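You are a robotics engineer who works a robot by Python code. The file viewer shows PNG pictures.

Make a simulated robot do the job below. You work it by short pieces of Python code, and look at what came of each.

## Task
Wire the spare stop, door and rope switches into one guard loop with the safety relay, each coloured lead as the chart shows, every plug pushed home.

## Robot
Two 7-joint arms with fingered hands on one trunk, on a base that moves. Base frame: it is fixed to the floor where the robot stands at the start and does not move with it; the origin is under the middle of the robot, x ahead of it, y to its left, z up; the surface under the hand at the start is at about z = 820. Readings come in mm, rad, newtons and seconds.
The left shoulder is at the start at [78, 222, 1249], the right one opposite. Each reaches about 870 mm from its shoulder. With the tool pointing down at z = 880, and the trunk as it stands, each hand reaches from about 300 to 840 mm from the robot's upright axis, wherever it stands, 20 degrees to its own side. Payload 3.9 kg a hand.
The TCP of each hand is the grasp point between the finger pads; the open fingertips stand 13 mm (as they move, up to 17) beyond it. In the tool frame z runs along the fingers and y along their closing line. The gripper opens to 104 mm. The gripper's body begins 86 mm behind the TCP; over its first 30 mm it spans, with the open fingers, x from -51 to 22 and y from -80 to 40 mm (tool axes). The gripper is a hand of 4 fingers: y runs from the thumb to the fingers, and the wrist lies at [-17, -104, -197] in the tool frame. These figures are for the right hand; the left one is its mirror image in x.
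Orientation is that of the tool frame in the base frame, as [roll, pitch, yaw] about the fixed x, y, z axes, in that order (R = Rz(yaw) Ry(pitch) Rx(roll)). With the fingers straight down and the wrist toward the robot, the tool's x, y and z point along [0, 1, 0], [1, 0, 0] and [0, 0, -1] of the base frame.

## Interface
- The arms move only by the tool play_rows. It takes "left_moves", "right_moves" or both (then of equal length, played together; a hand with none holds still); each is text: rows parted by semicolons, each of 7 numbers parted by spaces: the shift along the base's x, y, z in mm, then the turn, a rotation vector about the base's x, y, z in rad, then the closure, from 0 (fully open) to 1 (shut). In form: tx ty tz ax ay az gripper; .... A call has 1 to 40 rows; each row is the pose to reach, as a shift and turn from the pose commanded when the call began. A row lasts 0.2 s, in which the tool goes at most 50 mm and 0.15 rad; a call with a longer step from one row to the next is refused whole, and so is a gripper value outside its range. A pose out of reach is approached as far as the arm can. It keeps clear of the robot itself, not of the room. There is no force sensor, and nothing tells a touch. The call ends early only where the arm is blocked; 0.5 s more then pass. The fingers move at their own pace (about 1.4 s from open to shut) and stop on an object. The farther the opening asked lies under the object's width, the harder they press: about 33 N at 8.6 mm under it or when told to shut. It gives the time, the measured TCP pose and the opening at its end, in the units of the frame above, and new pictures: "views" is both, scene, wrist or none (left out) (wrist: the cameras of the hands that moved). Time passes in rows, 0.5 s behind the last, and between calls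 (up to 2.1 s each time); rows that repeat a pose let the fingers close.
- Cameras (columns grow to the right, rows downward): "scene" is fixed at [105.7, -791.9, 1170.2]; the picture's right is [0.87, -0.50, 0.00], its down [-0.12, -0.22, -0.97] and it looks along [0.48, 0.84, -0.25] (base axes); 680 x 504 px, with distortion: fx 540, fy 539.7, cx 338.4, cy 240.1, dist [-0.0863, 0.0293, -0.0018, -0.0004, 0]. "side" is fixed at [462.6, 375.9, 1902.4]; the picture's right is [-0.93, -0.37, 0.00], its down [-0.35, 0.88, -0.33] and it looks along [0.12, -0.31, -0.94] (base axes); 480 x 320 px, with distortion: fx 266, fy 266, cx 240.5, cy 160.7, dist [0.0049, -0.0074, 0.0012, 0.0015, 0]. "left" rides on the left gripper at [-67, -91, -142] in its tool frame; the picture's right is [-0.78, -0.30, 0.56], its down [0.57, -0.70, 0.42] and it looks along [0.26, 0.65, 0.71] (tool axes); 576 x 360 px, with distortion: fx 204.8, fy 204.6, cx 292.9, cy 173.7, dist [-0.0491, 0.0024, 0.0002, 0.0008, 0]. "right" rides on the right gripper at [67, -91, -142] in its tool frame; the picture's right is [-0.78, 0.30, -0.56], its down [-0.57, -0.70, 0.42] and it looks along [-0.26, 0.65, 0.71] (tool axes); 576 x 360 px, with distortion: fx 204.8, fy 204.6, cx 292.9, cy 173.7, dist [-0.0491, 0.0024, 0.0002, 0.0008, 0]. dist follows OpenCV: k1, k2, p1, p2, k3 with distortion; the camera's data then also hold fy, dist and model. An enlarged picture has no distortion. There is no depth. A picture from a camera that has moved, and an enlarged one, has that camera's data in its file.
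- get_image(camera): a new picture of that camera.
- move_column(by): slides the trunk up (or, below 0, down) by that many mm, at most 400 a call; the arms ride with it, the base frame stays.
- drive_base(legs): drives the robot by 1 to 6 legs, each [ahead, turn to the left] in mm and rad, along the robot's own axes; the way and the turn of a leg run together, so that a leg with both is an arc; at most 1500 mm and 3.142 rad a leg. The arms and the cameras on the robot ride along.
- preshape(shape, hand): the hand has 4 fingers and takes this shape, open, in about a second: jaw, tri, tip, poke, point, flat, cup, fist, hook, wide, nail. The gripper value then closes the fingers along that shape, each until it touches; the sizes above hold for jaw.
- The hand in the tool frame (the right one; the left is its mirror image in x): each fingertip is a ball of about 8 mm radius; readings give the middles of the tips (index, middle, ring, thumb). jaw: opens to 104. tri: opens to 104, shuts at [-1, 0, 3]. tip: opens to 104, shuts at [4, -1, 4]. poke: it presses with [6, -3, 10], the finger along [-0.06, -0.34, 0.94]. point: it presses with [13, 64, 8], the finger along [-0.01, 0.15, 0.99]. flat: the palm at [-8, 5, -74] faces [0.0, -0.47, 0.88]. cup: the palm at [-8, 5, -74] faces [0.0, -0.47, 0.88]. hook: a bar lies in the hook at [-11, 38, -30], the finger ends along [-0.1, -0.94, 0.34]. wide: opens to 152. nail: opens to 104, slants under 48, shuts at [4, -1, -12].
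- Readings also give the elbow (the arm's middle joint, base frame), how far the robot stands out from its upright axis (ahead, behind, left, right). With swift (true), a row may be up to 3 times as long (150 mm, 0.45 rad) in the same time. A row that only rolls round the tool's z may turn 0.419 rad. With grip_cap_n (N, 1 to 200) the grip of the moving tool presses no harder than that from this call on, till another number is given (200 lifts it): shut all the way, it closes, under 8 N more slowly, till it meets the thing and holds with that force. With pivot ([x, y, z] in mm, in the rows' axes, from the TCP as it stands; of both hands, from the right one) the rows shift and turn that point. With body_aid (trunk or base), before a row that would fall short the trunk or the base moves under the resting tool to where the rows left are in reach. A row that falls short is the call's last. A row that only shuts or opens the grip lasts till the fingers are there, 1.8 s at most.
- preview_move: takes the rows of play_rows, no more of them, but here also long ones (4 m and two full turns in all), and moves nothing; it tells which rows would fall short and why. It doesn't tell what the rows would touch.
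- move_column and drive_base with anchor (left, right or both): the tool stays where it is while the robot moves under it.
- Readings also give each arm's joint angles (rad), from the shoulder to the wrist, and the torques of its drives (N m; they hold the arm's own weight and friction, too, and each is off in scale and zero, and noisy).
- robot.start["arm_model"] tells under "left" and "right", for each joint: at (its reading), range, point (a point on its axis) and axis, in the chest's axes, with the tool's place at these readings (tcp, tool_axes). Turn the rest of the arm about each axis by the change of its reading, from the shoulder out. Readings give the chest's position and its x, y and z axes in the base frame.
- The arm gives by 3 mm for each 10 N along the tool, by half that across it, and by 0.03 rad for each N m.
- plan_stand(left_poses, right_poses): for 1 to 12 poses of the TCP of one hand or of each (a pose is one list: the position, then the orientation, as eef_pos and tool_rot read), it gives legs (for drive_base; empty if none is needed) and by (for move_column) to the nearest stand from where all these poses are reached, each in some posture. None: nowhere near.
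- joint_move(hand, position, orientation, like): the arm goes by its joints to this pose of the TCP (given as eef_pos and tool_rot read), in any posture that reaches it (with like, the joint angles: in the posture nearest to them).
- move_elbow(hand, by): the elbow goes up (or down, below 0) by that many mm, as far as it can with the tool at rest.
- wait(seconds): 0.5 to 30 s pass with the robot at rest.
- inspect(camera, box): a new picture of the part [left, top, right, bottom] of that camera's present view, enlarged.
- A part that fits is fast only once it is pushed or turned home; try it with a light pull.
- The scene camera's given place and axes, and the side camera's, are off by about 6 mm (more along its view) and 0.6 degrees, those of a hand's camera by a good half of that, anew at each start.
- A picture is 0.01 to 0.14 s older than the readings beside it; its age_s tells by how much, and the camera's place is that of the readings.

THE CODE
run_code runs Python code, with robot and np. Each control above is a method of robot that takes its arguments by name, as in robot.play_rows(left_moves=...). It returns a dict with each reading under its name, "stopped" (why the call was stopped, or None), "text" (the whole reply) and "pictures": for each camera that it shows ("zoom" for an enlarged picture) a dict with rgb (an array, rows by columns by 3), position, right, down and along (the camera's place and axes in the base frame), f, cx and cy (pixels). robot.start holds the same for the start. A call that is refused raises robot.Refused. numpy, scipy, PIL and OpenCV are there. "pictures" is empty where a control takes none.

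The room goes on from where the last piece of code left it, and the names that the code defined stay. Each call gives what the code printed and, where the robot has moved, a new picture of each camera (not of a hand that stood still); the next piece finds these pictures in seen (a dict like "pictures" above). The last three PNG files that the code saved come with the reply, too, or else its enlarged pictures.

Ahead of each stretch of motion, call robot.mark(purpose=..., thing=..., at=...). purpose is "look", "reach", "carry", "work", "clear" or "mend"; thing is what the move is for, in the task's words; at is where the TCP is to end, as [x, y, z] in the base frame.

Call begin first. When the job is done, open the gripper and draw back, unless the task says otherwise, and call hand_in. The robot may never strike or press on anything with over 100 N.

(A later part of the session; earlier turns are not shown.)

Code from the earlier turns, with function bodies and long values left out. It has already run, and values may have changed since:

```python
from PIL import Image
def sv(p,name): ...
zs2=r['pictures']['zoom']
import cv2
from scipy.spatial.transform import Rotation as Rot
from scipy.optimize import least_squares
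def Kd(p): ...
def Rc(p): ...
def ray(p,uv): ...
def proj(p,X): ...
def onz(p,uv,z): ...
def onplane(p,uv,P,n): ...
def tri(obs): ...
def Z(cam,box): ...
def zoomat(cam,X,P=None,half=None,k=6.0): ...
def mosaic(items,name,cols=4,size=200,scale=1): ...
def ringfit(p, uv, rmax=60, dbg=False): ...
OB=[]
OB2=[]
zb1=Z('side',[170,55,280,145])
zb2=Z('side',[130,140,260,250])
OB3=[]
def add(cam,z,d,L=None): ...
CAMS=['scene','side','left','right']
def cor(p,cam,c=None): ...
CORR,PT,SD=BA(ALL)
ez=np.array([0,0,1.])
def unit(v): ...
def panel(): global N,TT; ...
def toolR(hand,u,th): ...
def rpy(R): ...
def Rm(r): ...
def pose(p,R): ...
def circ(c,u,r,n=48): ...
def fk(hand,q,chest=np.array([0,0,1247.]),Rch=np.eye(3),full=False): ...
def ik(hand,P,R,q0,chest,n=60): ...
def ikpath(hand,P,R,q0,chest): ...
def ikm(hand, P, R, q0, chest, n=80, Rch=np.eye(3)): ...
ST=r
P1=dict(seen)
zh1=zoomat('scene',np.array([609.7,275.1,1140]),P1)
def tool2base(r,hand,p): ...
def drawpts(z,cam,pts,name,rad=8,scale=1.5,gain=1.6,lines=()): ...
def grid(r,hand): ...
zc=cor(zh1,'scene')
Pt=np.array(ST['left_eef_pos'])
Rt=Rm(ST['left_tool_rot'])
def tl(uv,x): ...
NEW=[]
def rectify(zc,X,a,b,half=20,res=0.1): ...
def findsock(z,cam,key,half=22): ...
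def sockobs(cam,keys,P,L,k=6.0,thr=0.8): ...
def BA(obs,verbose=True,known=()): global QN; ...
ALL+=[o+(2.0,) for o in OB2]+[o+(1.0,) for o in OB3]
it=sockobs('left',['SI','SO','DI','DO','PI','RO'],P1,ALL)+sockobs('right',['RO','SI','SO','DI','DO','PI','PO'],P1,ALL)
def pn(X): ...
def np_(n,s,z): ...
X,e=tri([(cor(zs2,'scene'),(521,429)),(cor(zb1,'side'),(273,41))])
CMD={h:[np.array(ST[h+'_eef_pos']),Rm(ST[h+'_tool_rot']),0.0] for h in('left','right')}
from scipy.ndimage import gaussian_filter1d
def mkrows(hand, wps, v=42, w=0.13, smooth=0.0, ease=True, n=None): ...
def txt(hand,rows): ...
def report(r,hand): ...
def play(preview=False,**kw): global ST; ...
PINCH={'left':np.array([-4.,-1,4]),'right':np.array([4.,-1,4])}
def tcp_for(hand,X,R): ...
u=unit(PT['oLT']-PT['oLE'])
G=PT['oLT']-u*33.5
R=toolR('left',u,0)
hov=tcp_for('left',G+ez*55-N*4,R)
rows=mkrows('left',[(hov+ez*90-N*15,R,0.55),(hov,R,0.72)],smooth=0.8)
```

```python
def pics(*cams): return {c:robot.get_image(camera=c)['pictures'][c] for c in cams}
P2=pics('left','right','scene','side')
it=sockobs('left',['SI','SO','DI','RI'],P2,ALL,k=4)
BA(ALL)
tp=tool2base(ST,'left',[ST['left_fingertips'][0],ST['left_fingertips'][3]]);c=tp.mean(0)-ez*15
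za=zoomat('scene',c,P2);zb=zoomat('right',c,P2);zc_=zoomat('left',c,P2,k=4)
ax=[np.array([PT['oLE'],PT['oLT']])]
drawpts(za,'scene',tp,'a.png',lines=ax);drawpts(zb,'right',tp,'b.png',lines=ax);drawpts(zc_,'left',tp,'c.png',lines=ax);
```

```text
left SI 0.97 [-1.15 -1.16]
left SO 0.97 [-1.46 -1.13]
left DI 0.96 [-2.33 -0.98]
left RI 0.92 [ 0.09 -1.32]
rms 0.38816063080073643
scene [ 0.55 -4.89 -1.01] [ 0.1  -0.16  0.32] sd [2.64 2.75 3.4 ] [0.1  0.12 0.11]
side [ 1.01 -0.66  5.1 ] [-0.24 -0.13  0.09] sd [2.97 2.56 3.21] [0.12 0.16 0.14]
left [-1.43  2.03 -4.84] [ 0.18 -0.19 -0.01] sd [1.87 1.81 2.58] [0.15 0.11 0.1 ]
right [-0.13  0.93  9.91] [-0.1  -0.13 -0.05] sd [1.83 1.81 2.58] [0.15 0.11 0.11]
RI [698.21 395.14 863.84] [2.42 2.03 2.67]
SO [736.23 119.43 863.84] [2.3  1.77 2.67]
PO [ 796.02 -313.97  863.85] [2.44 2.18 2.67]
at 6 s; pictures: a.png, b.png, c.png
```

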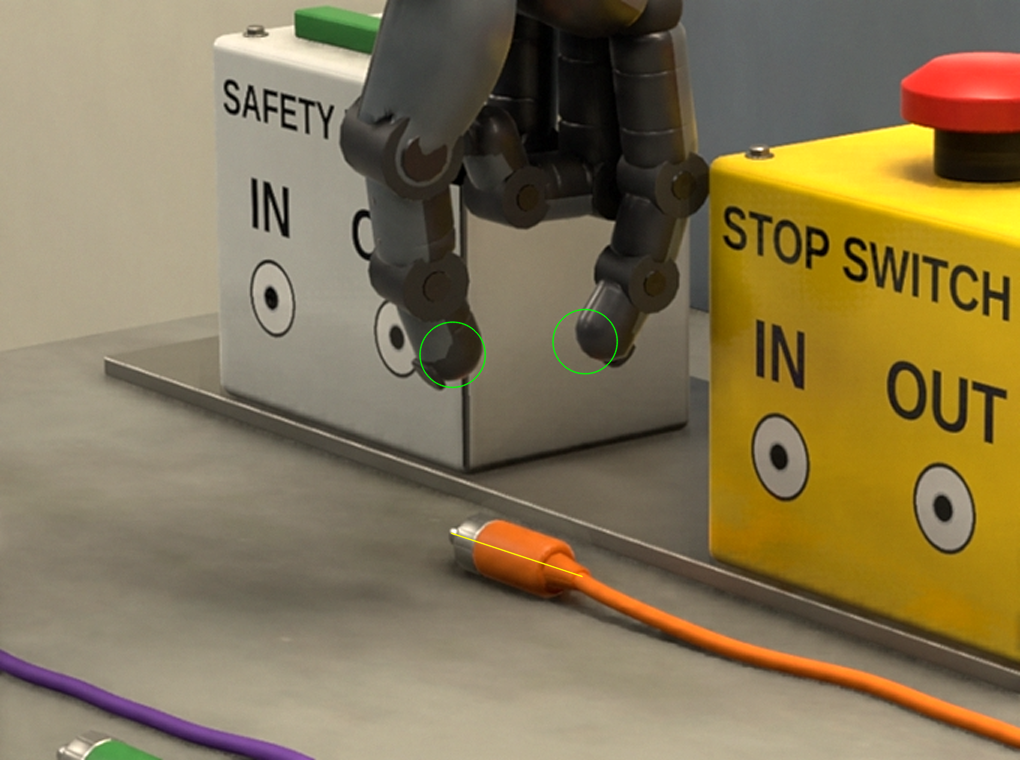

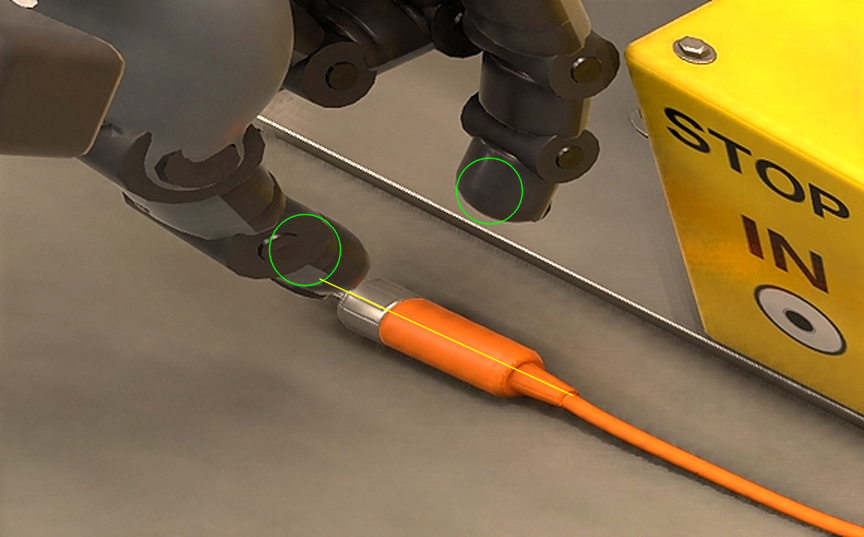

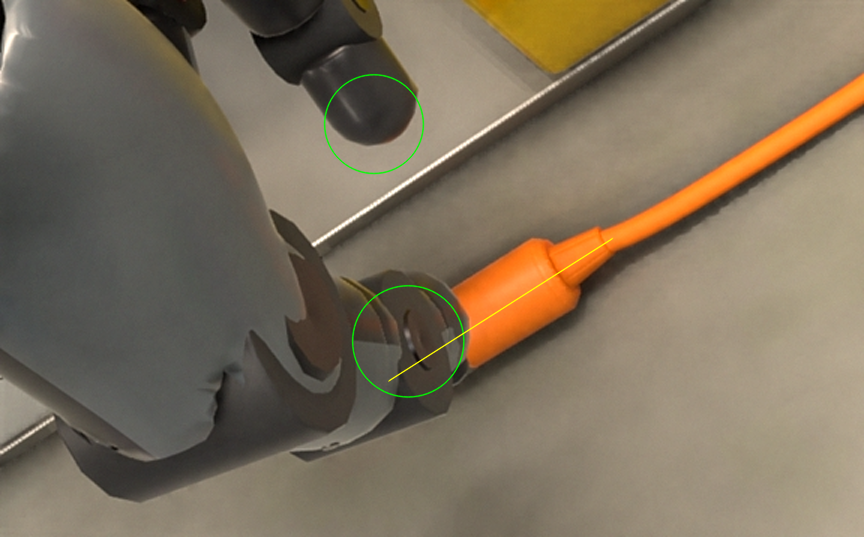

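```python
def b2t(r,hand,X): return (np.array(X)-r[hand+'_eef_pos'])@Rm(r[hand+'_tool_rot'])
f15=lambda uv:(np.array(uv)+0.5)/1.5-0.5
Xi,e=tri([(cor(za,'scene'),f15((602,335))),(cor(zb,'right'),f15((505,188))),(cor(zc_,'left'),f15((372,102)))]);print('index',Xi,e,b2t(ST,'left',Xi),pn(Xi))
Xt,e=tri([(cor(za,'scene'),f15((452,350))),(cor(zb,'right'),f15((337,262)))]);print('thumb',Xt,e,b2t(ST,'left',Xt),pn(Xt))
for k in ('oLE','oLT'):print(k,PT[k],pn(PT[k]),b2t(ST,'left',PT[k]))
# plate front edge
X,e=tri([(cor(za,'scene'),f15((106,360))),(cor(zb2,'side'),(199,320))]);
print([pn(onz(cor(zc_,'left'),f15(uv),PT['oLT'][2]-7.5+dz)) for uv in [(500,129)] for dz in (4,5,6)])
print([pn(onz(cor(za,'scene'),f15(uv),PT['oLT'][2]-7.5+dz)) for uv in [(600,530)] for dz in (4,5,6)])
```

```text
index [701.11 220.22 889.04] [0.9, 0.8, 0.4] [-9.5  17.98  1.24] [ -21.03 -173.67  889.04]
thumb [660.43 217.78 891.13] [1.9, 1.9] [ -5.78 -22.6   -0.68] [ -61.66 -170.53  891.13]
oLE [688.42 207.07 832.13] [ -35.4  -184.97  832.13] [-20.93   3.66  58.13]
oLT [680.38 259.92 831.49] [ -36.14 -131.52  831.49] [32.52  3.68 59.09]
[array([   0.39, -173.38,  827.99]), array([  -0.25, -173.66,  828.99]), array([  -0.89, -173.94,  829.99])]
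[array([   2.76, -143.97,  827.99]), array([   0.59, -146.71,  828.99]), array([  -1.57, -149.45,  829.99])]
at 6 s; pictures: none, as the robot has not moved
```

```python
PINCH={'left':np.array([-5.,-2,1.5]),'right':np.array([5.,-2,1.5])}
ERR={'left':np.array([-0.7,-2.5,0.3]),'right':np.zeros(3)}
def gripR(hand,u,th=38,ph=8): return toolR(hand,u,np.radians(th))@Rot.from_euler('z',np.radians(-ph if hand=='left' else ph)).as_matrix()
def W(hand,X,R,c): return (tcp_for(hand,X,R)-ERR[hand],R,c)
u=unit(PT['oLT']-PT['oLE']);G=PT['oLT']-u*33.5;G[2]=831.5
h='left'
w1=W(h,G+ez*14-N*1.0,gripR(h,u,0,0),0.72)
w2=W(h,G+ez*2.5-N*1.0,gripR(h,u,0,0),0.72)
w3=W(h,G+ez*2.5-N*10,gripR(h,u,1,1),0.72)
w4=W(h,G+ez*2.5-N*19,gripR(h,u,6,2),0.72)
w5=W(h,G+ez*2.5-N*24,gripR(h,u,38,8),0.72)
rows=mkrows(h,[w1],v=25,ease=False)+[w2,w2,w3,w4]
sv_=CMD[h];CMD[h]=list(w4);rows+=mkrows(h,[w5]);CMD[h]=sv_
play(preview=True,left=rows)
robot.mark(purpose='reach',thing='orange lead, left plug',at=list(w5[0]))
r=play(left=rows)
P3=pics('left','right','scene','side');c=G-N*22
tp=tool2base(ST,'left',[ST['left_fingertips'][0],ST['left_fingertips'][3]])
za=zoomat('scene',c,P3);zb=zoomat('right',c,P3);zc_=zoomat('left',c,P3,k=4)
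ax=[np.array([PT['oLE'],PT['oLT']])]
drawpts(za,'scene',tp,'a.png',lines=ax);drawpts(zb,'right',tp,'b.png',lines=ax);drawpts(zc_,'left',tp,'c.png',lines=ax);
```

```text
12 rows every row is in reach
left fingertips at the last pose, as now bent (base frame): [[680.0, 229.0, 833.0], [663.0, 209.0, 882.0], [655.0, 217.0, 899.0], [645.0, 226.0, 835.0]]
rows 12 t 8.4 stopped None
left pos [663.9, 230.4, 837.5] err [ 0.77  1.02 -0.6 ] [-0.14 -0.06  0.32] gap 31.8 tips [-8.5, 22.1, 3.8] [1.0, -23.6, 3.2] 
  q [0.675, 0.588, -1.161, 1.468, -0.002, -1.651, 1.143] tq [14.87, 3.44, 7.1, 4.32, -1.26, -0.21, 0.01] chest [70.6, 0.2, 1247.2]
at 8 s; pictures: scene, left, side, a.png, b.png, c.png
```

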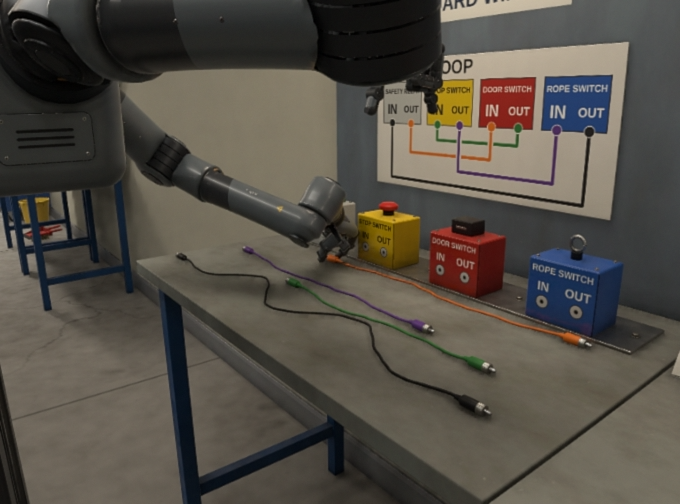

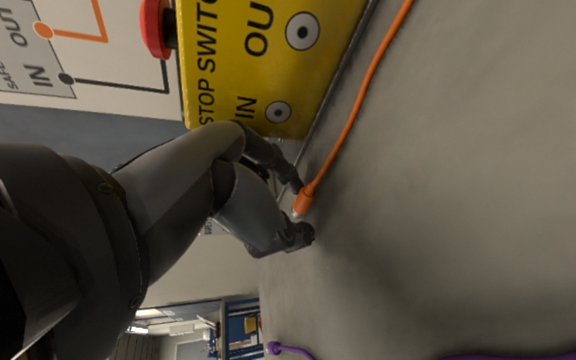

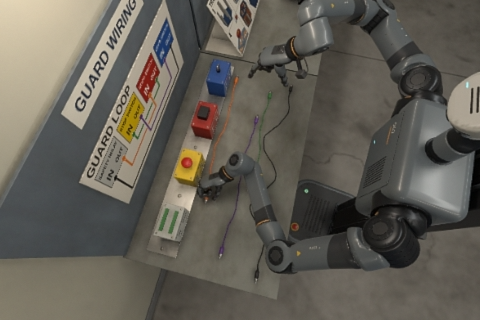

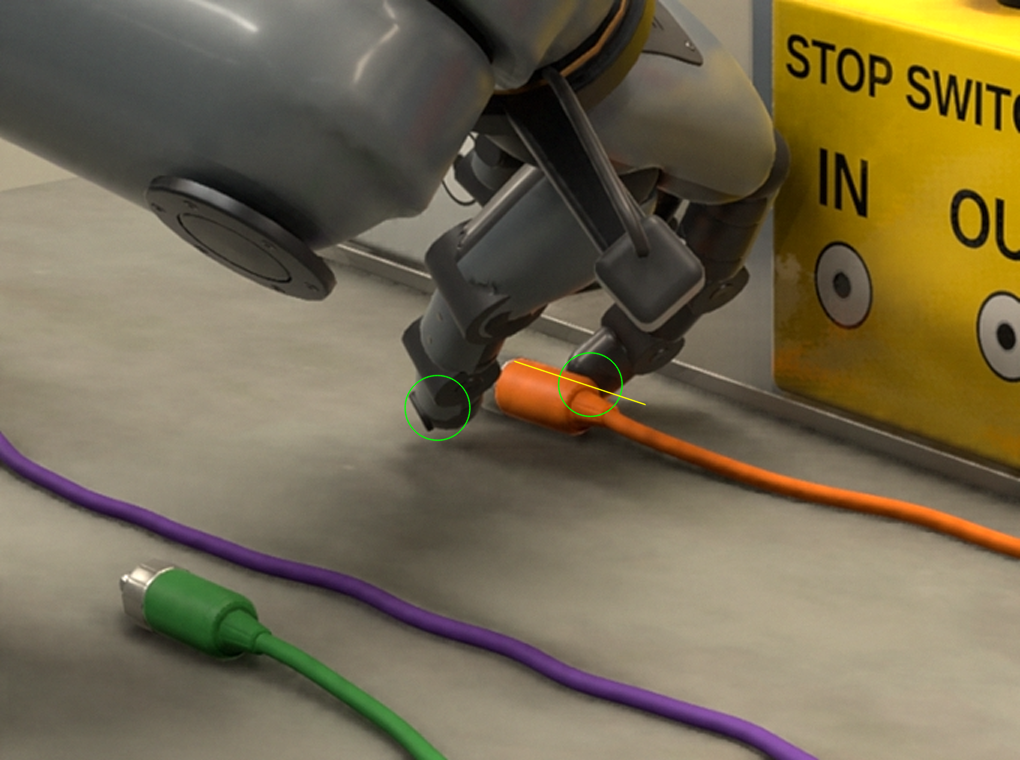

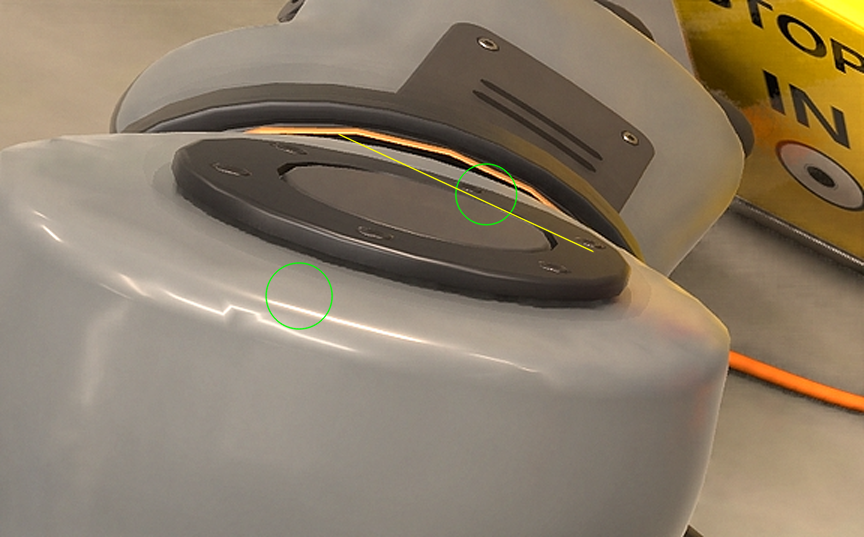

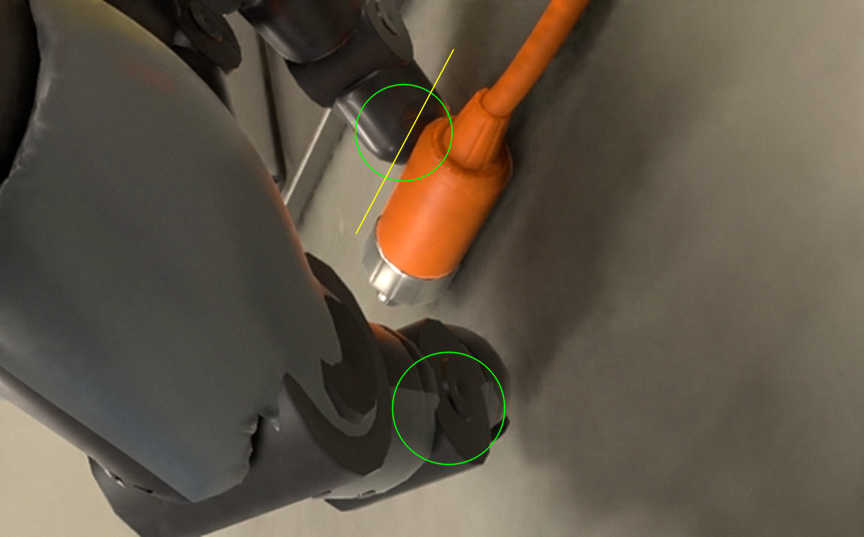

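```python
PROF=[(0,2.7),(12,4.0),(12,6.3),(13.3,7.5),(35.5,7.5),(44,7.4),(44,2.25),(52,2.25),(53.4,1.5),(54,0.0)]
def wire(T,u,C):
    u=unit(u);L=[];A=np.array([T-(54-s)*u for s,r in PROF]);rr=np.array([r for s,r in PROF])
    m=unit(np.cross(u,T-C))
    L+=[A+np.outer(rr,m),A-np.outer(rr,m)]
    for i in (0,3,4,5): L.append(circ(A[i],u,rr[i],32))
    return L
def showplug(views,T,u,name='m.png',size=420,mm=90,extra=(),gain=1.7,cols=3):
    tiles=[]
    for cam,z in views:
        zc=cor(z,cam);cen=T-unit(u)*20;d=(cen-zc['position'])@zc['along'];uv=proj(zc,cen)[0]
        sc=size/np.linalg.norm(proj(zc,cen+unit(np.cross(cen-zc['position'],zc['down']))*1.0)[0]-uv)/mm
        M=np.array([[sc,0,size/2-uv[0]*sc],[0,sc,size/2-uv[1]*sc]])
        t=cv2.warpAffine(np.clip(np.asarray(z['rgb'])*gain,0,255).astype(np.uint8),M,(size,size),flags=cv2.INTER_CUBIC)
        o=t.copy()
        for L in wire(T,u,zc['position'])+list(extra):
            q=proj(zc,L)*sc+M[:,2];cv2.polylines(o,[np.round(q*8).astype(np.int32)],False,(0,255,255),1,cv2.LINE_AA,3)
        t=cv2.addWeighted(o,0.7,t,0.3,0);cv2.putText(t,cam,(3,14),0,0.5,(255,255,0),1);tiles.append(t);TILE[cam]=(zc,sc,M[:,2].copy(),(len(tiles)-1)%cols*size,(len(tiles)-1)//cols*size)
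    while len(tiles)>cols and len(tiles)%cols: tiles.append(np.zeros_like(tiles[0]))
    Image.fromarray(np.vstack([np.hstack(tiles[i:i+cols]) for i in range(0,len(tiles),cols)])).save(name)
TILE={}
def pk(cam,uv):
    zc,sc,o,x0,y0=TILE[cam];return zc,(np.array(uv,float)-[x0,y0]-o)/sc
zd=zoomat('side',c,P3)
zz=PT['oLT'][2]
E1=onz(cor(zc_,'left'),f15((494,104)),zz);M1=onz(cor(zc_,'left'),f15((417,237)),zz);E2=onz(cor(za,'scene'),f15((612,409)),zz)
print(pn(E1),pn(M1),pn(E2),np.linalg.norm(M1-E1))
E,e=tri([(cor(zc_,'left'),f15((494,104))),(cor(za,'scene'),f15((612,409)))]);print(pn(E),e)
u1=unit(M1-E1);showplug([('left',zc_),('scene',za),('side',zd)],E1+u1*54,u1)
print(robot.wait.__doc__)
```

```text
[ -49.62 -190.85  831.49] [ -51.23 -156.74  831.49] [ -43.03 -181.47  831.49] 34.14269628293467
[ -60.4  -204.75  840.07] [0.5, 0.5]
None
at 8 s; pictures: m.png
```

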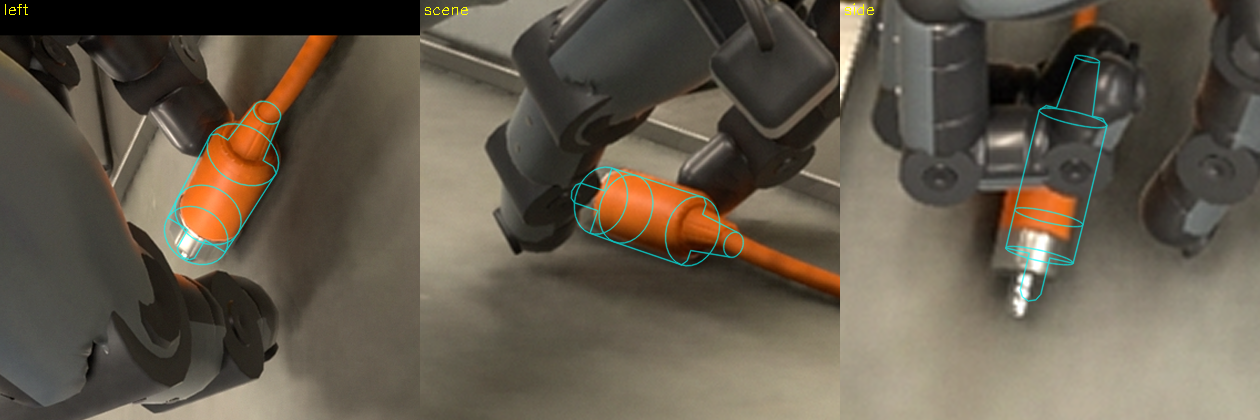

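```python
def cor(p,cam,c=None):
    if c is None:
        c=CORR[cam]+QN.get((cam,)+tuple(np.round(p['position'],1)),0)
    R=Rc(p); R2=R@Rot.from_rotvec(c[3:]).as_matrix(); q=dict(p)
    q['position']=np.array(p['position'])+R@c[:3]; q['right'],q['down'],q['along']=R2.T
    return q
it=sockobs('left',['SI','SO'],P3,ALL,k=3)
zq=Z('left',[0,0,192,120]);Image.fromarray(np.asarray(zq['rgb']).astype(np.uint8)).save('a.png')
print(proj(cor(zq,'left'),np.array([PT['cRI'],PT['cRO'],PT['kb1']])))
r=robot.get_image(camera='left');print(r['text'])
```

```text
left SI 0.92 [1.55 2.37]
left SO 0.93 [1.31 2.33]
[[232.63 244.54]
 [149.34 108.16]
 [510.17 287.28]]
taken
at 8 s; pictures: a.png
```

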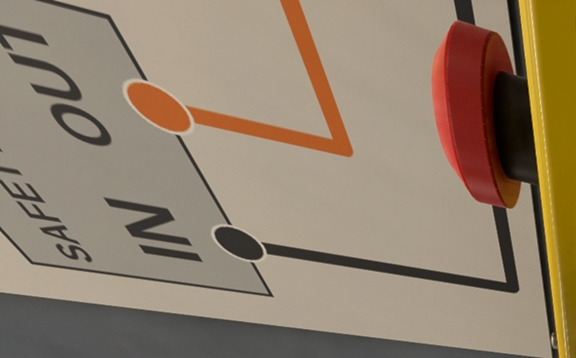

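```python
for k,uv in dict(cRI=(239.5,243),cRO=(158,107),kb1=(514,287)).items(): ALL.append(('left',k,zq,np.array(uv,float),1.5))
BA(ALL);print({k[:2]:np.r_[v[:3],np.degrees(v[3:])] for k,v in QN.items()})
def fitplug(obs,T0,u0,z=None,sz=0.5):
    # obs: (corrected pic, uv, s along plug from E)
    def f(x):
        u=unit(x[3:]);r=[]
        for p,uv,s in obs:
            o,v=ray(p,uv);r+=list(np.cross(x[:3]-(54-s)*u-o,v)/0.5)
        r+=[(np.linalg.norm(x[3:])-1)*10]+list((x[:3]-T0)/50)+list((u-u0)/1.0)
        if z is not None: r+=[(x[2]-z)/sz,u[2]*54/0.7]
        return np.array(r)
    s=least_squares(f,np.r_[T0,u0]);print('fit res mm',[round(float(np.linalg.norm(s.fun[3*i:3*i+3])*0.5),2) for i in range(len(obs))])
    return s.x[:3],unit(s.x[3:])
o=[(cor(zc_,'left'),f15((494,104)),0),(cor(zc_,'left'),f15((417,237)),35.5),(cor(zd,'side'),pk('side',(1018,317))[1],54),(cor(za,'scene'),f15((606,409)),0)]
T,u=fitplug(o,E1+u1*54,u1,z=PT['oLT'][2]);print(pn(T),u@N,u,PT['oLT'][2])
tp=tool2base(ST,'left',[ST['left_fingertips'][0],ST['left_fingertips'][3]]);print(pn(tp[0]),pn(tp[1]))
Xi,e=tri([(cor(za,'scene'),f15((592,372))),(cor(zc_,'left'),f15((392,128)))]);print(pn(Xi),e)
showplug([('left',zc_),('scene',za),('side',zd)],T,u)
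```

```text
rms 0.3831096125305902
scene [ 1.21 -3.45 -1.52] [ 0.08 -0.19  0.33] sd [2.51 1.98 3.38] [0.08 0.12 0.1 ]
side [0.1  0.37 4.36] [-0.26 -0.15  0.06] sd [2.85 2.43 2.69] [0.12 0.16 0.13]
left [-1.97  3.01 -2.88] [ 0.17 -0.2  -0.03] sd [1.33 1.69 1.44] [0.13 0.08 0.09]
right [-1.15  0.59 11.08] [-0.1  -0.15 -0.07] sd [1.69 1.75 1.67] [0.15 0.11 0.11]
RI [699.17 397.18 861.47] [2.05 1.17 1.27]
SO [737.4  120.8  861.46] [1.94 1.24 1.26]
PO [ 797.52 -313.61  861.47] [2.07 1.97 1.27]
{('left', np.float64(450.5)): array([ 0.03,  0.76,  0.19, -0.05,  0.  , -0.03]), ('left', np.float64(518.2)): array([-0.61, -0.34, -0.29,  0.06, -0.04,  0.05]), ('left', np.float64(602.0)): array([ 0.8 , -0.21,  0.12,  0.  ,  0.04, -0.02]), ('left', np.float64(607.1)): array([-0.34,  0.06, -0.1 ,  0.01, -0.02,  0.  ]), ('right', np.float64(419.6)): array([-0.2 ,  0.61,  0.18, -0.07, -0.05, -0.06]), ('right', np.float64(488.7)): array([ 0.11, -0.56,  0.01,  0.05,  0.03,  0.05])}
fit res mm [0.49, 0.54, 0.31, 1.03]
[ -51.01 -133.31  829.45] -0.04736021017613704 [-0.18  0.98 -0.02] 829.0656335372629
[ -34.69 -161.82  831.24] [ -81.3  -160.67  833.55]
[ -27.8  -152.65  829.57] [0.8, 0.8]
at 8 s; pictures: m.png
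```

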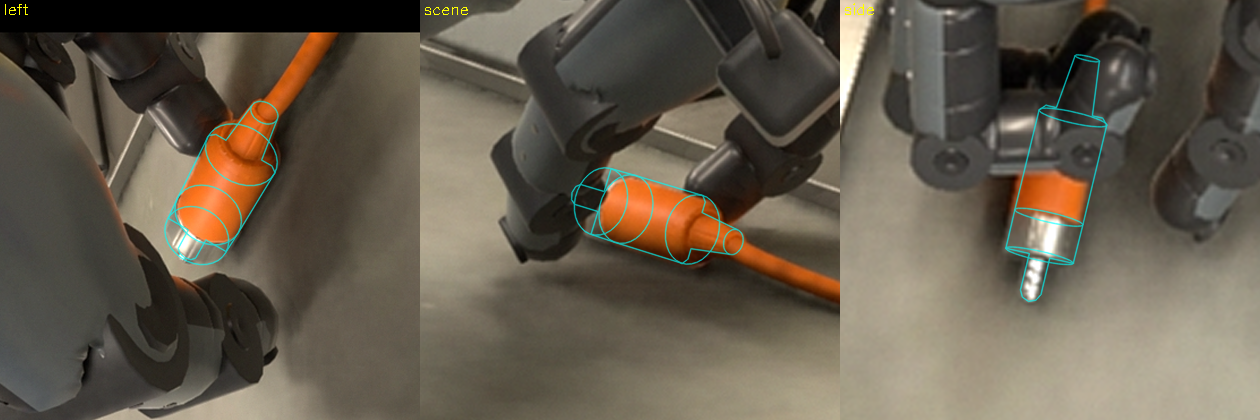

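```python
PROF=[(0,2.7),(12,4.0),(12,6.0),(13.3,7.1),(35.5,7.1),(44,7.0),(44,2.25),(52,2.25),(53.4,1.5),(54,0.0)]
h='left';P,R,c=CMD[h]
d=N*5-TT*4.5-ez*2.7
rows=[(P+d,Rot.from_euler('z',0.025).as_matrix()@R,0.72)]
rows+=[(rows[0][0],rows[0][1],1.0)]
robot.mark(purpose='reach',thing='orange lead, left plug',at=list(P+d))
r=play(left=rows)
P4=pics('left','scene','side');c=T-u*25
tp=tool2base(ST,'left',[ST['left_fingertips'][0],ST['left_fingertips'][3]]);print(pn(tp[0]),pn(tp[1]))
V=[('left',zoomat('left',c,P4,k=4)),('scene',zoomat('scene',c,P4)),('side',zoomat('side',c,P4))]
showplug(V,T,u)
```

```text
rows 2 t 10.3 stopped None
left pos [670.9, 225.8, 835.9] err [2.2  0.19 0.5 ] [-0.01 -0.07 -0.06] gap 9.0 tips [-7.3, 8.0, 3.0] [4.5, -9.2, 0.2] 
  q [0.693, 0.555, -1.162, 1.417, 0.003, -1.653, 1.15] tq [13.68, 2.2, 6.31, 3.59, -0.86, -0.12, 0.04] chest [70.2, 0.1, 1247.2]
[ -42.45 -168.52  829.78] [ -61.33 -163.63  837.69]
at 11 s; pictures: scene, left, side, m.png
```

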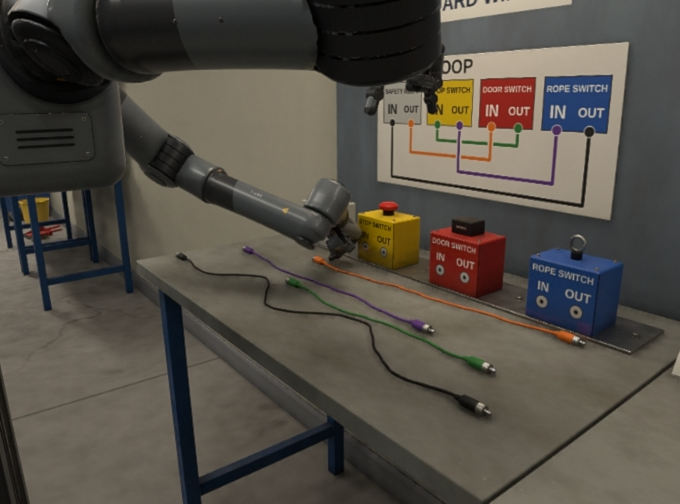

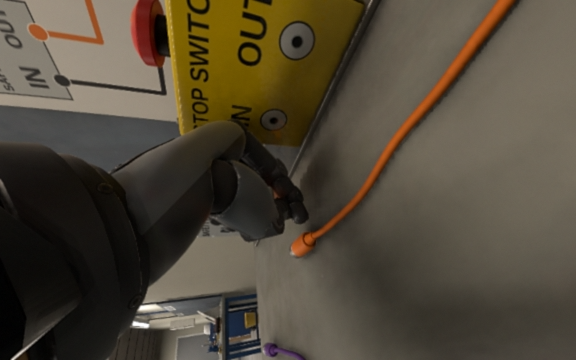

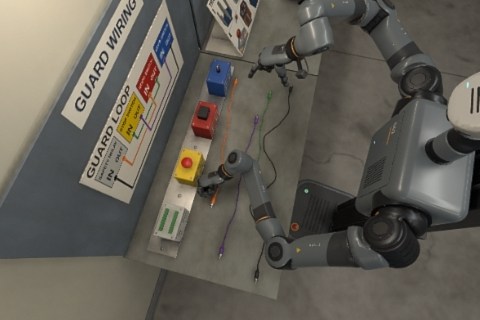

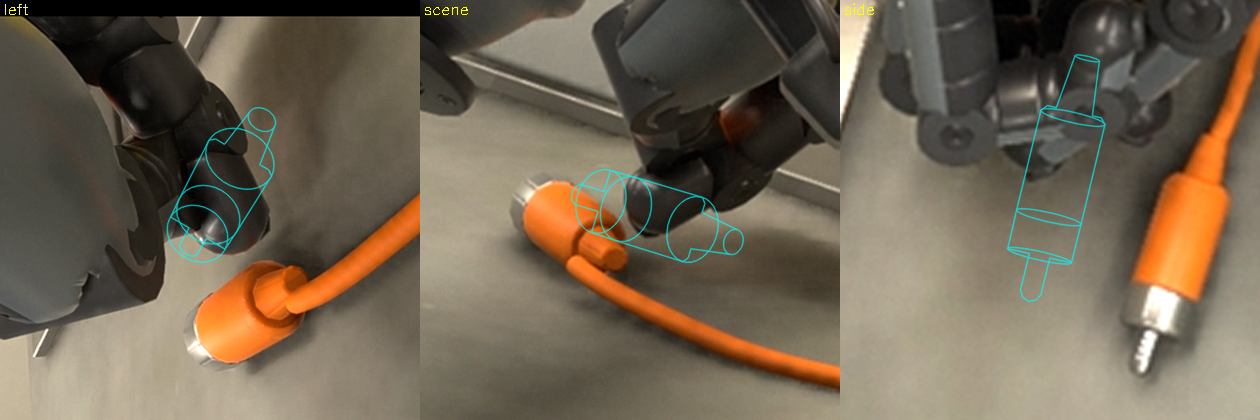

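```python
r=robot.preview_move(left_moves='0 0 0 0 0 0 1');print(r['text']);print([k for k in r])
o=[pk('side',(1142,375))+(54,),pk('side',(1220,137))+(0,),pk('left',(297,294))+(0,),pk('scene',(613,257))+(0,)]
T,u=fitplug(o,T-N*25,u,z=PT['oLT'][2]);print(pn(T),u@N,u)
showplug(V,T,u)
print(robot.start['text'][-200:])
```

```text
every row is in reach
left fingertips at the last pose, as now bent (base frame): [[667.0, 220.0, 832.0], [669.0, 204.0, 880.0], [661.0, 212.0, 898.0], [673.0, 229.0, 840.0]]
['stopped', 'text', 'every row is in reach', 'left fingertips at the last pose, as now bent (base frame)', 'pictures']
fit res mm [0.98, 2.89, 1.46, 4.3]
[ -79.08 -125.04  828.91] -0.009503014162927169 [-0.15  0.99  0.  ]
700.0, 240.0]
robot x, y, heading: [3.1, 2.5, 0.002]
stands out: [618.0, 235.0, 570.0, 534.0]
chest position: [-0.6, 0.2, 1246.9]
chest axes: [[1.0, 0.0, -0.0002], [0.0, 1.0, 0.0], [0.0002, 0.0, 1.0]]
at 11 s; pictures: scene, left, side, m.png
```

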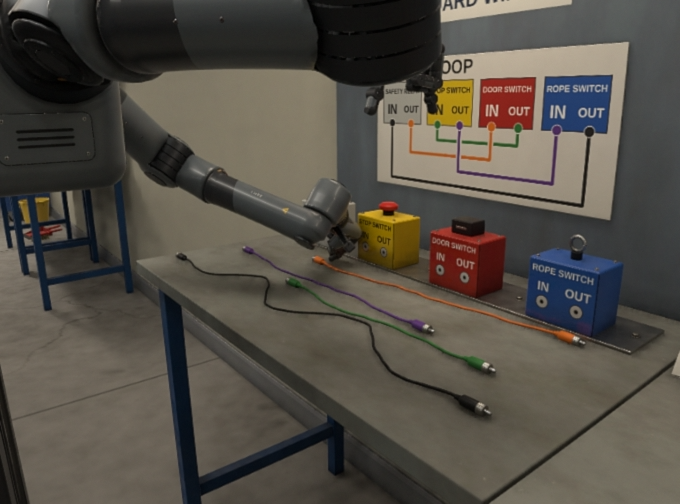

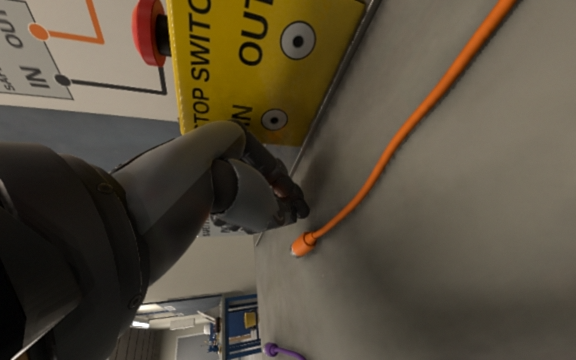

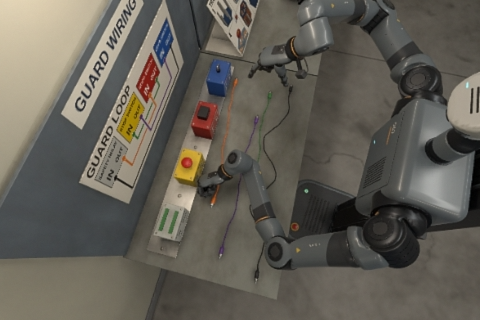

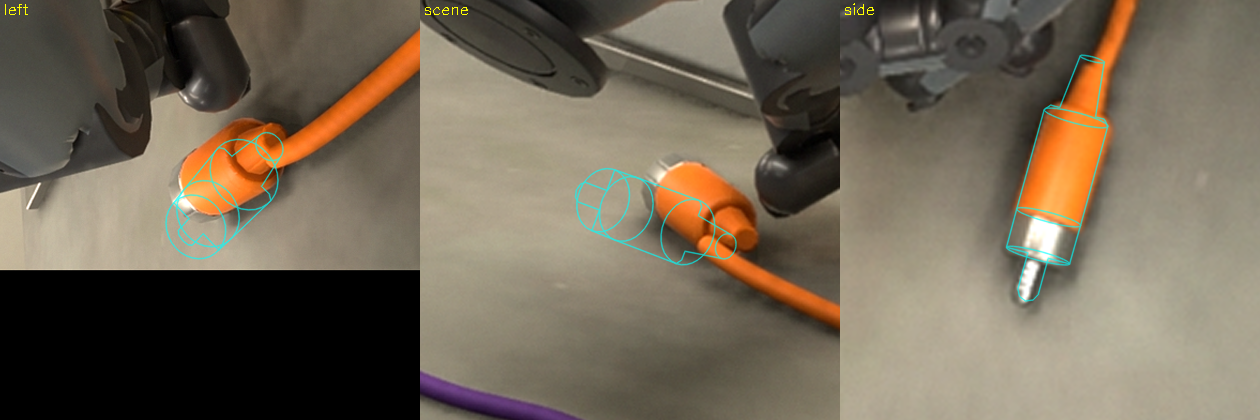

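```python
P5=pics('left','scene','side');c=T-u*25
it=sockobs('left',['SI','SO'],P5,ALL,k=3);BA(ALL,False)
V=[('left',zoomat('left',c,P5,k=4)),('scene',zoomat('scene',c,P5)),('side',zoomat('side',c,P5))]
showplug(V,T,u);print(PT['oLT'],PT['RI'])
```

```text
left SI 0.94 [0.09 1.76]
left SO 0.93 [0.04 1.61]
[681.42 262.32 828.62] [699.25 398.03 861.04]
at 11 s; pictures: m.png
```

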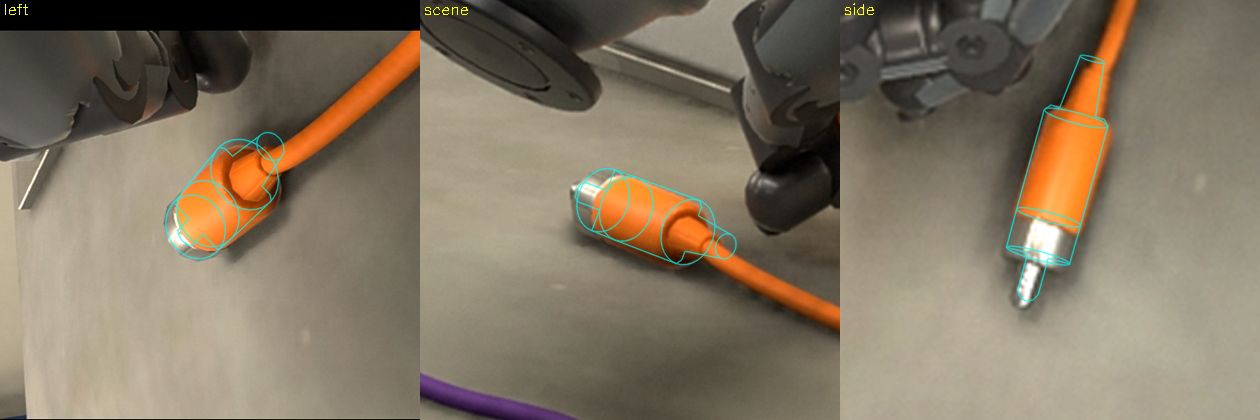

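```python
o=[pk('side',(1022,307))+(54,),pk('side',(1096,68))+(0,),pk('left',(266,163))+(0,),pk('scene',(710,248))+(0,),pk('scene',(571,190))+(54,)]
T,u=fitplug(o,T,u,z=PT['oLT'][2]);print(pn(T),u@N,u)
ZP_=828.6
h='left';PINCH={'left':np.array([-3.3,-1,2.3]),'right':np.array([3.3,-1,2.3])}
ERR['left']=np.array([1.2,0.5,0.0])
G=T-u*33.5;G[2]=ZP_+0.2;R=gripR(h,u,42,13)
for t in ([-6.8,15,3],[0,-16,2]): print(pn(tcp_for(h,G,R)+R@np.array(t)))
P,R0,c=CMD[h]
w=W(h,G,R,0.75)
rows=[(P+ez*18,R0,0.88),((P+w[0])/2+ez*24,R,0.76),(w[0]+ez*20,R,0.75),(w[0]+ez*8,R,0.75),w]
play(preview=True,left=rows)
robot.mark(purpose='mend',thing='orange lead, left plug',at=list(w[0]))
r=play(left=rows,grip_cap_n=10)
def look(hand,c,cams,T,u,**kw):
    global PP,V
    PP=pics(*cams);V=[(k,zoomat(k,c,{k:cor(PP[k],k)},k=4 if k==hand else 6)) for k in cams]
    tp=tool2base(ST,hand,[ST[hand+'_fingertips'][0],ST[hand+'_fingertips'][3]]);print('tips nsz',pn(tp[0]),pn(tp[1]))
    showplug(V,T,u,**kw)
look(h,G,['left','scene','side'],T,u)
```

```text
fit res mm [0.4, 0.67, 0.64, 0.63, 0.25]
[ -79.13 -124.01  828.61] 0.03291632071146631 [-0.1   0.99 -0.  ]
[ -63.84 -157.42  828.41]
[ -95.59 -157.31  828.92]
5 rows every row is in reach
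left fingertips at the last pose, as now bent (base frame): [[638.0, 226.0, 829.0], [639.0, 207.0, 875.0], [630.0, 213.0, 894.0], [644.0, 234.0, 837.0]]
rows 5 t 12.5 stopped None
left pos [640.5, 231.8, 834.3] err [0.2  0.25 1.49] [ 0.25 -0.16  0.2 ] gap 24.6 tips [-9.1, 19.7, 4.5] [1.8, -20.8, 3.8] 
  q [0.648, 0.583, -1.22, 1.485, -0.089, -1.728, 1.204] tq [12.3, 1.55, 5.52, 3.67, -0.41, 0.04, 0.1] chest [69.0, -1.0, 1248.2]
tips nsz [ -59.75 -157.48  828.06] [-101.63 -155.6   829.45]
at 12 s; pictures: scene, left, side, m.png
```

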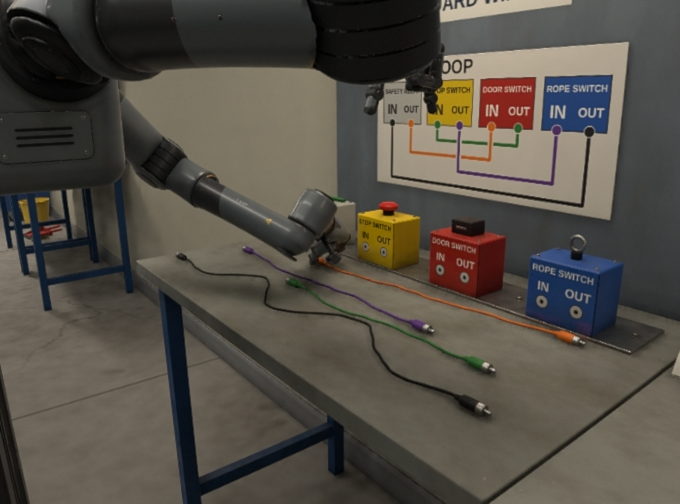

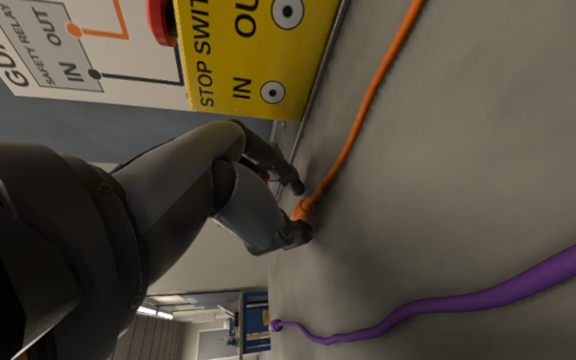

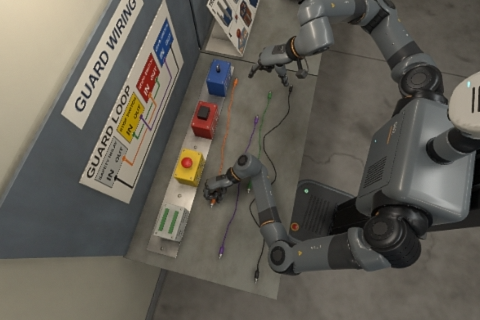

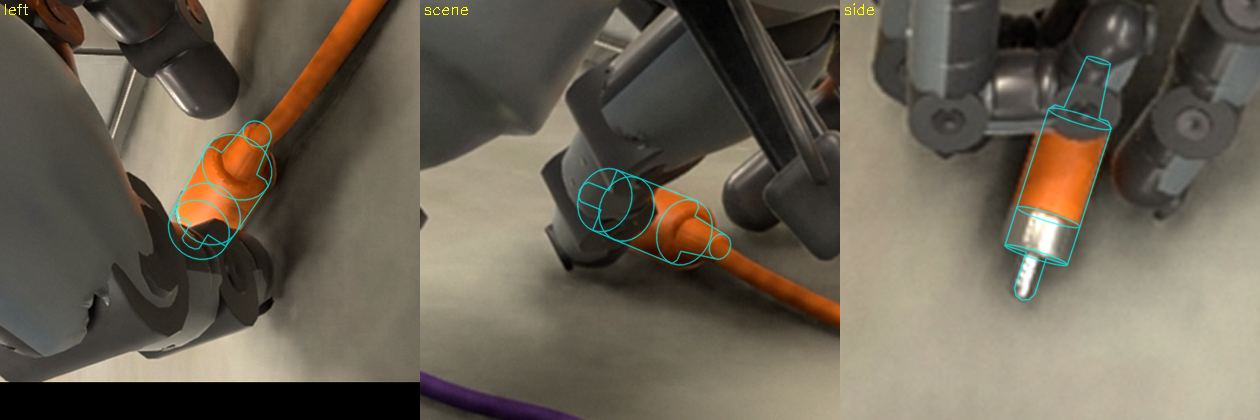

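```python
r=robot.preview_move(left_moves='0 0 0 0 0 0 0.75');tp=np.array(r['left fingertips at the last pose, as now bent (base frame)']);print([pn(a) for a in tp])
it=sockobs('left',['SI','SO'],PP,ALL,k=3);BA(ALL,False)
V=[(k,z) for k,z in V];showplug(V,T,u,size=640,mm=70,cols=2,gain=2.2,extra=[circ(a,unit(a-V[0][1]['position']),7) for a in tp[[0,3]]])
```

```text
[array([ -58.41, -157.51,  827.  ]), array([ -86.74, -179.83,  874.  ]), array([ -94.69, -171.66,  891.  ]), array([-101.55, -155.57,  829.  ])]
left SI 0.95 [-0.44  0.15]
left SO 0.82 [-0.7  0.2]
at 12 s; pictures: scene, side, m.png
```

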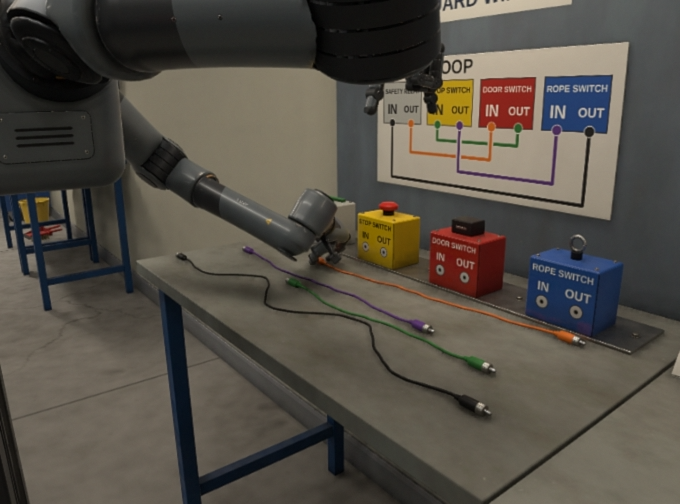

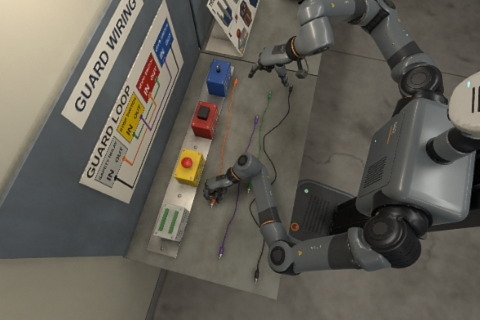

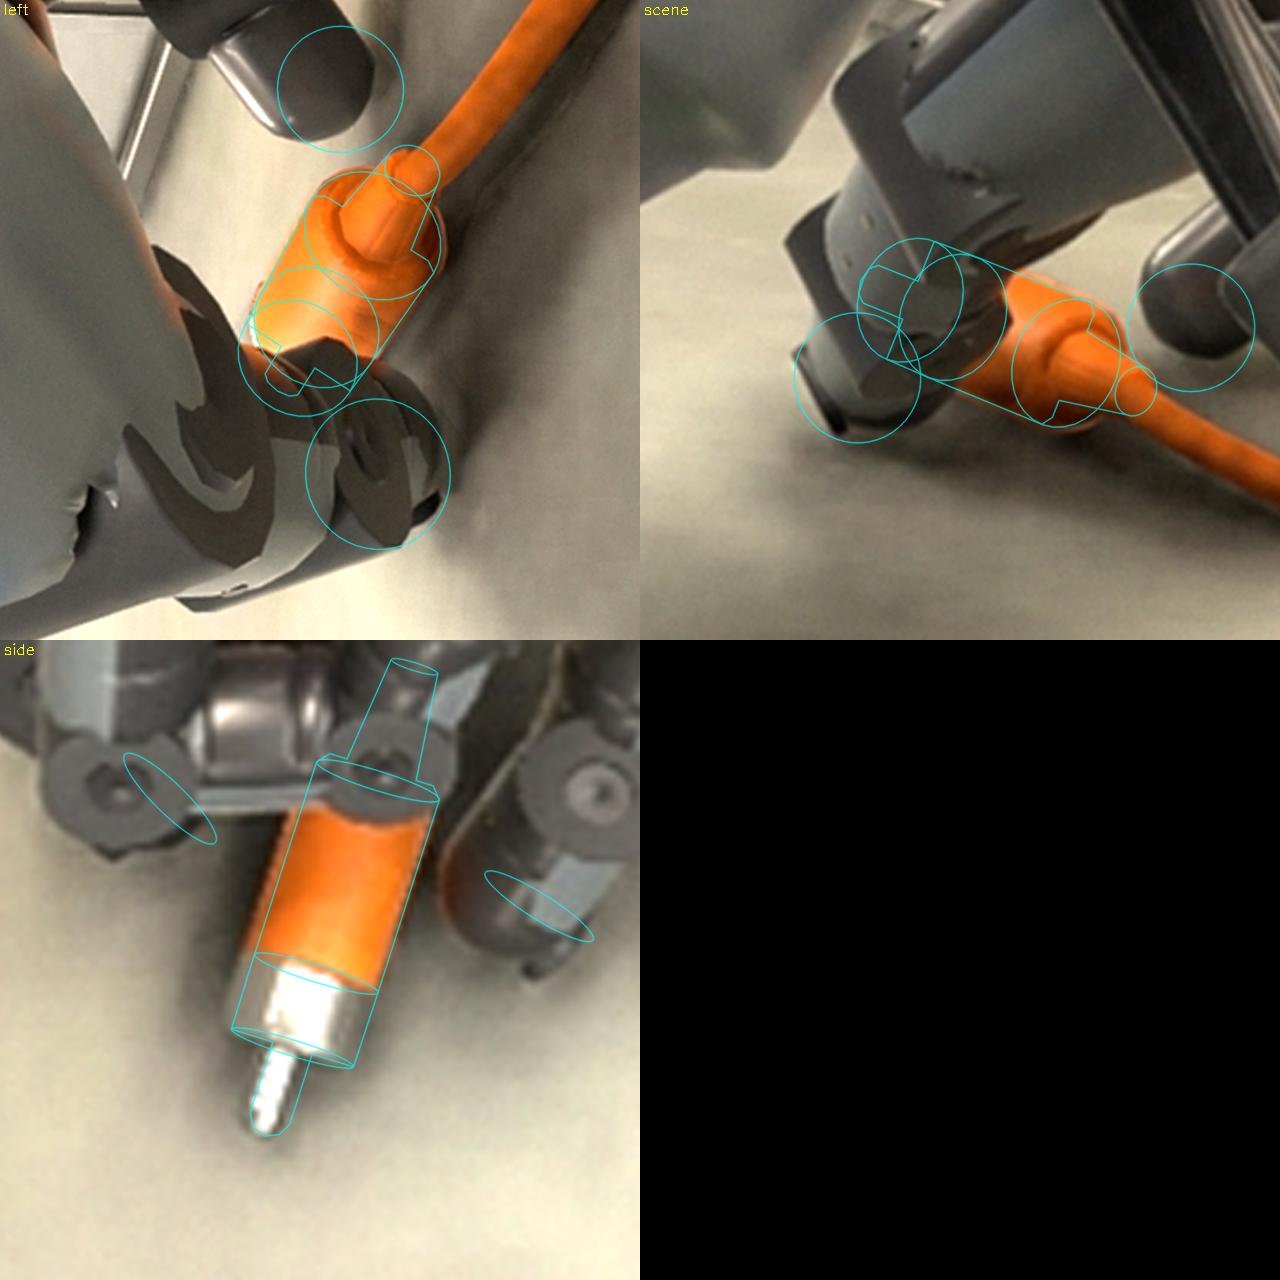

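```python
P,R,c=CMD[h];p=P-ez*1.6
robot.mark(purpose='mend',thing='orange lead, left plug',at=list(p))
r=play(left=[(p,R,0.75),(p,R,1.0)],grip_cap_n=8)
look(h,G,['left','scene','side'],T,u,size=640,mm=70,cols=2,gain=2.2)
r=robot.preview_move(left_moves='0 0 0 0 0 0 1');tp=np.array(r['left fingertips at the last pose, as now bent (base frame)']);print([pn(a) for a in tp])
```

```text
rows 2 t 13.4 stopped None
left pos [642.1, 230.2, 834.7] err [ 1.8  -1.35  3.49] [ 0.21 -0.65  0.17] gap 15.7 tips [-7.9, 18.4, 5.3] [-0.8, -15.9, 3.4] 
  q [0.648, 0.583, -1.222, 1.485, -0.098, -1.728, 1.21] tq [9.17, 1.09, 3.8, 3.14, 0.64, 0.27, 0.02] chest [69.3, -1.2, 1248.2]
tips nsz [ -59.91 -158.36  828.61] [ -94.98 -159.18  829.08]
[array([ -63.3 , -156.12,  824.  ]), array([ -86.82, -180.12,  872.  ]), array([ -94.77, -171.95,  890.  ]), array([ -92.71, -157.09,  827.  ])]
at 14 s; pictures: scene, left, side, m.png
```

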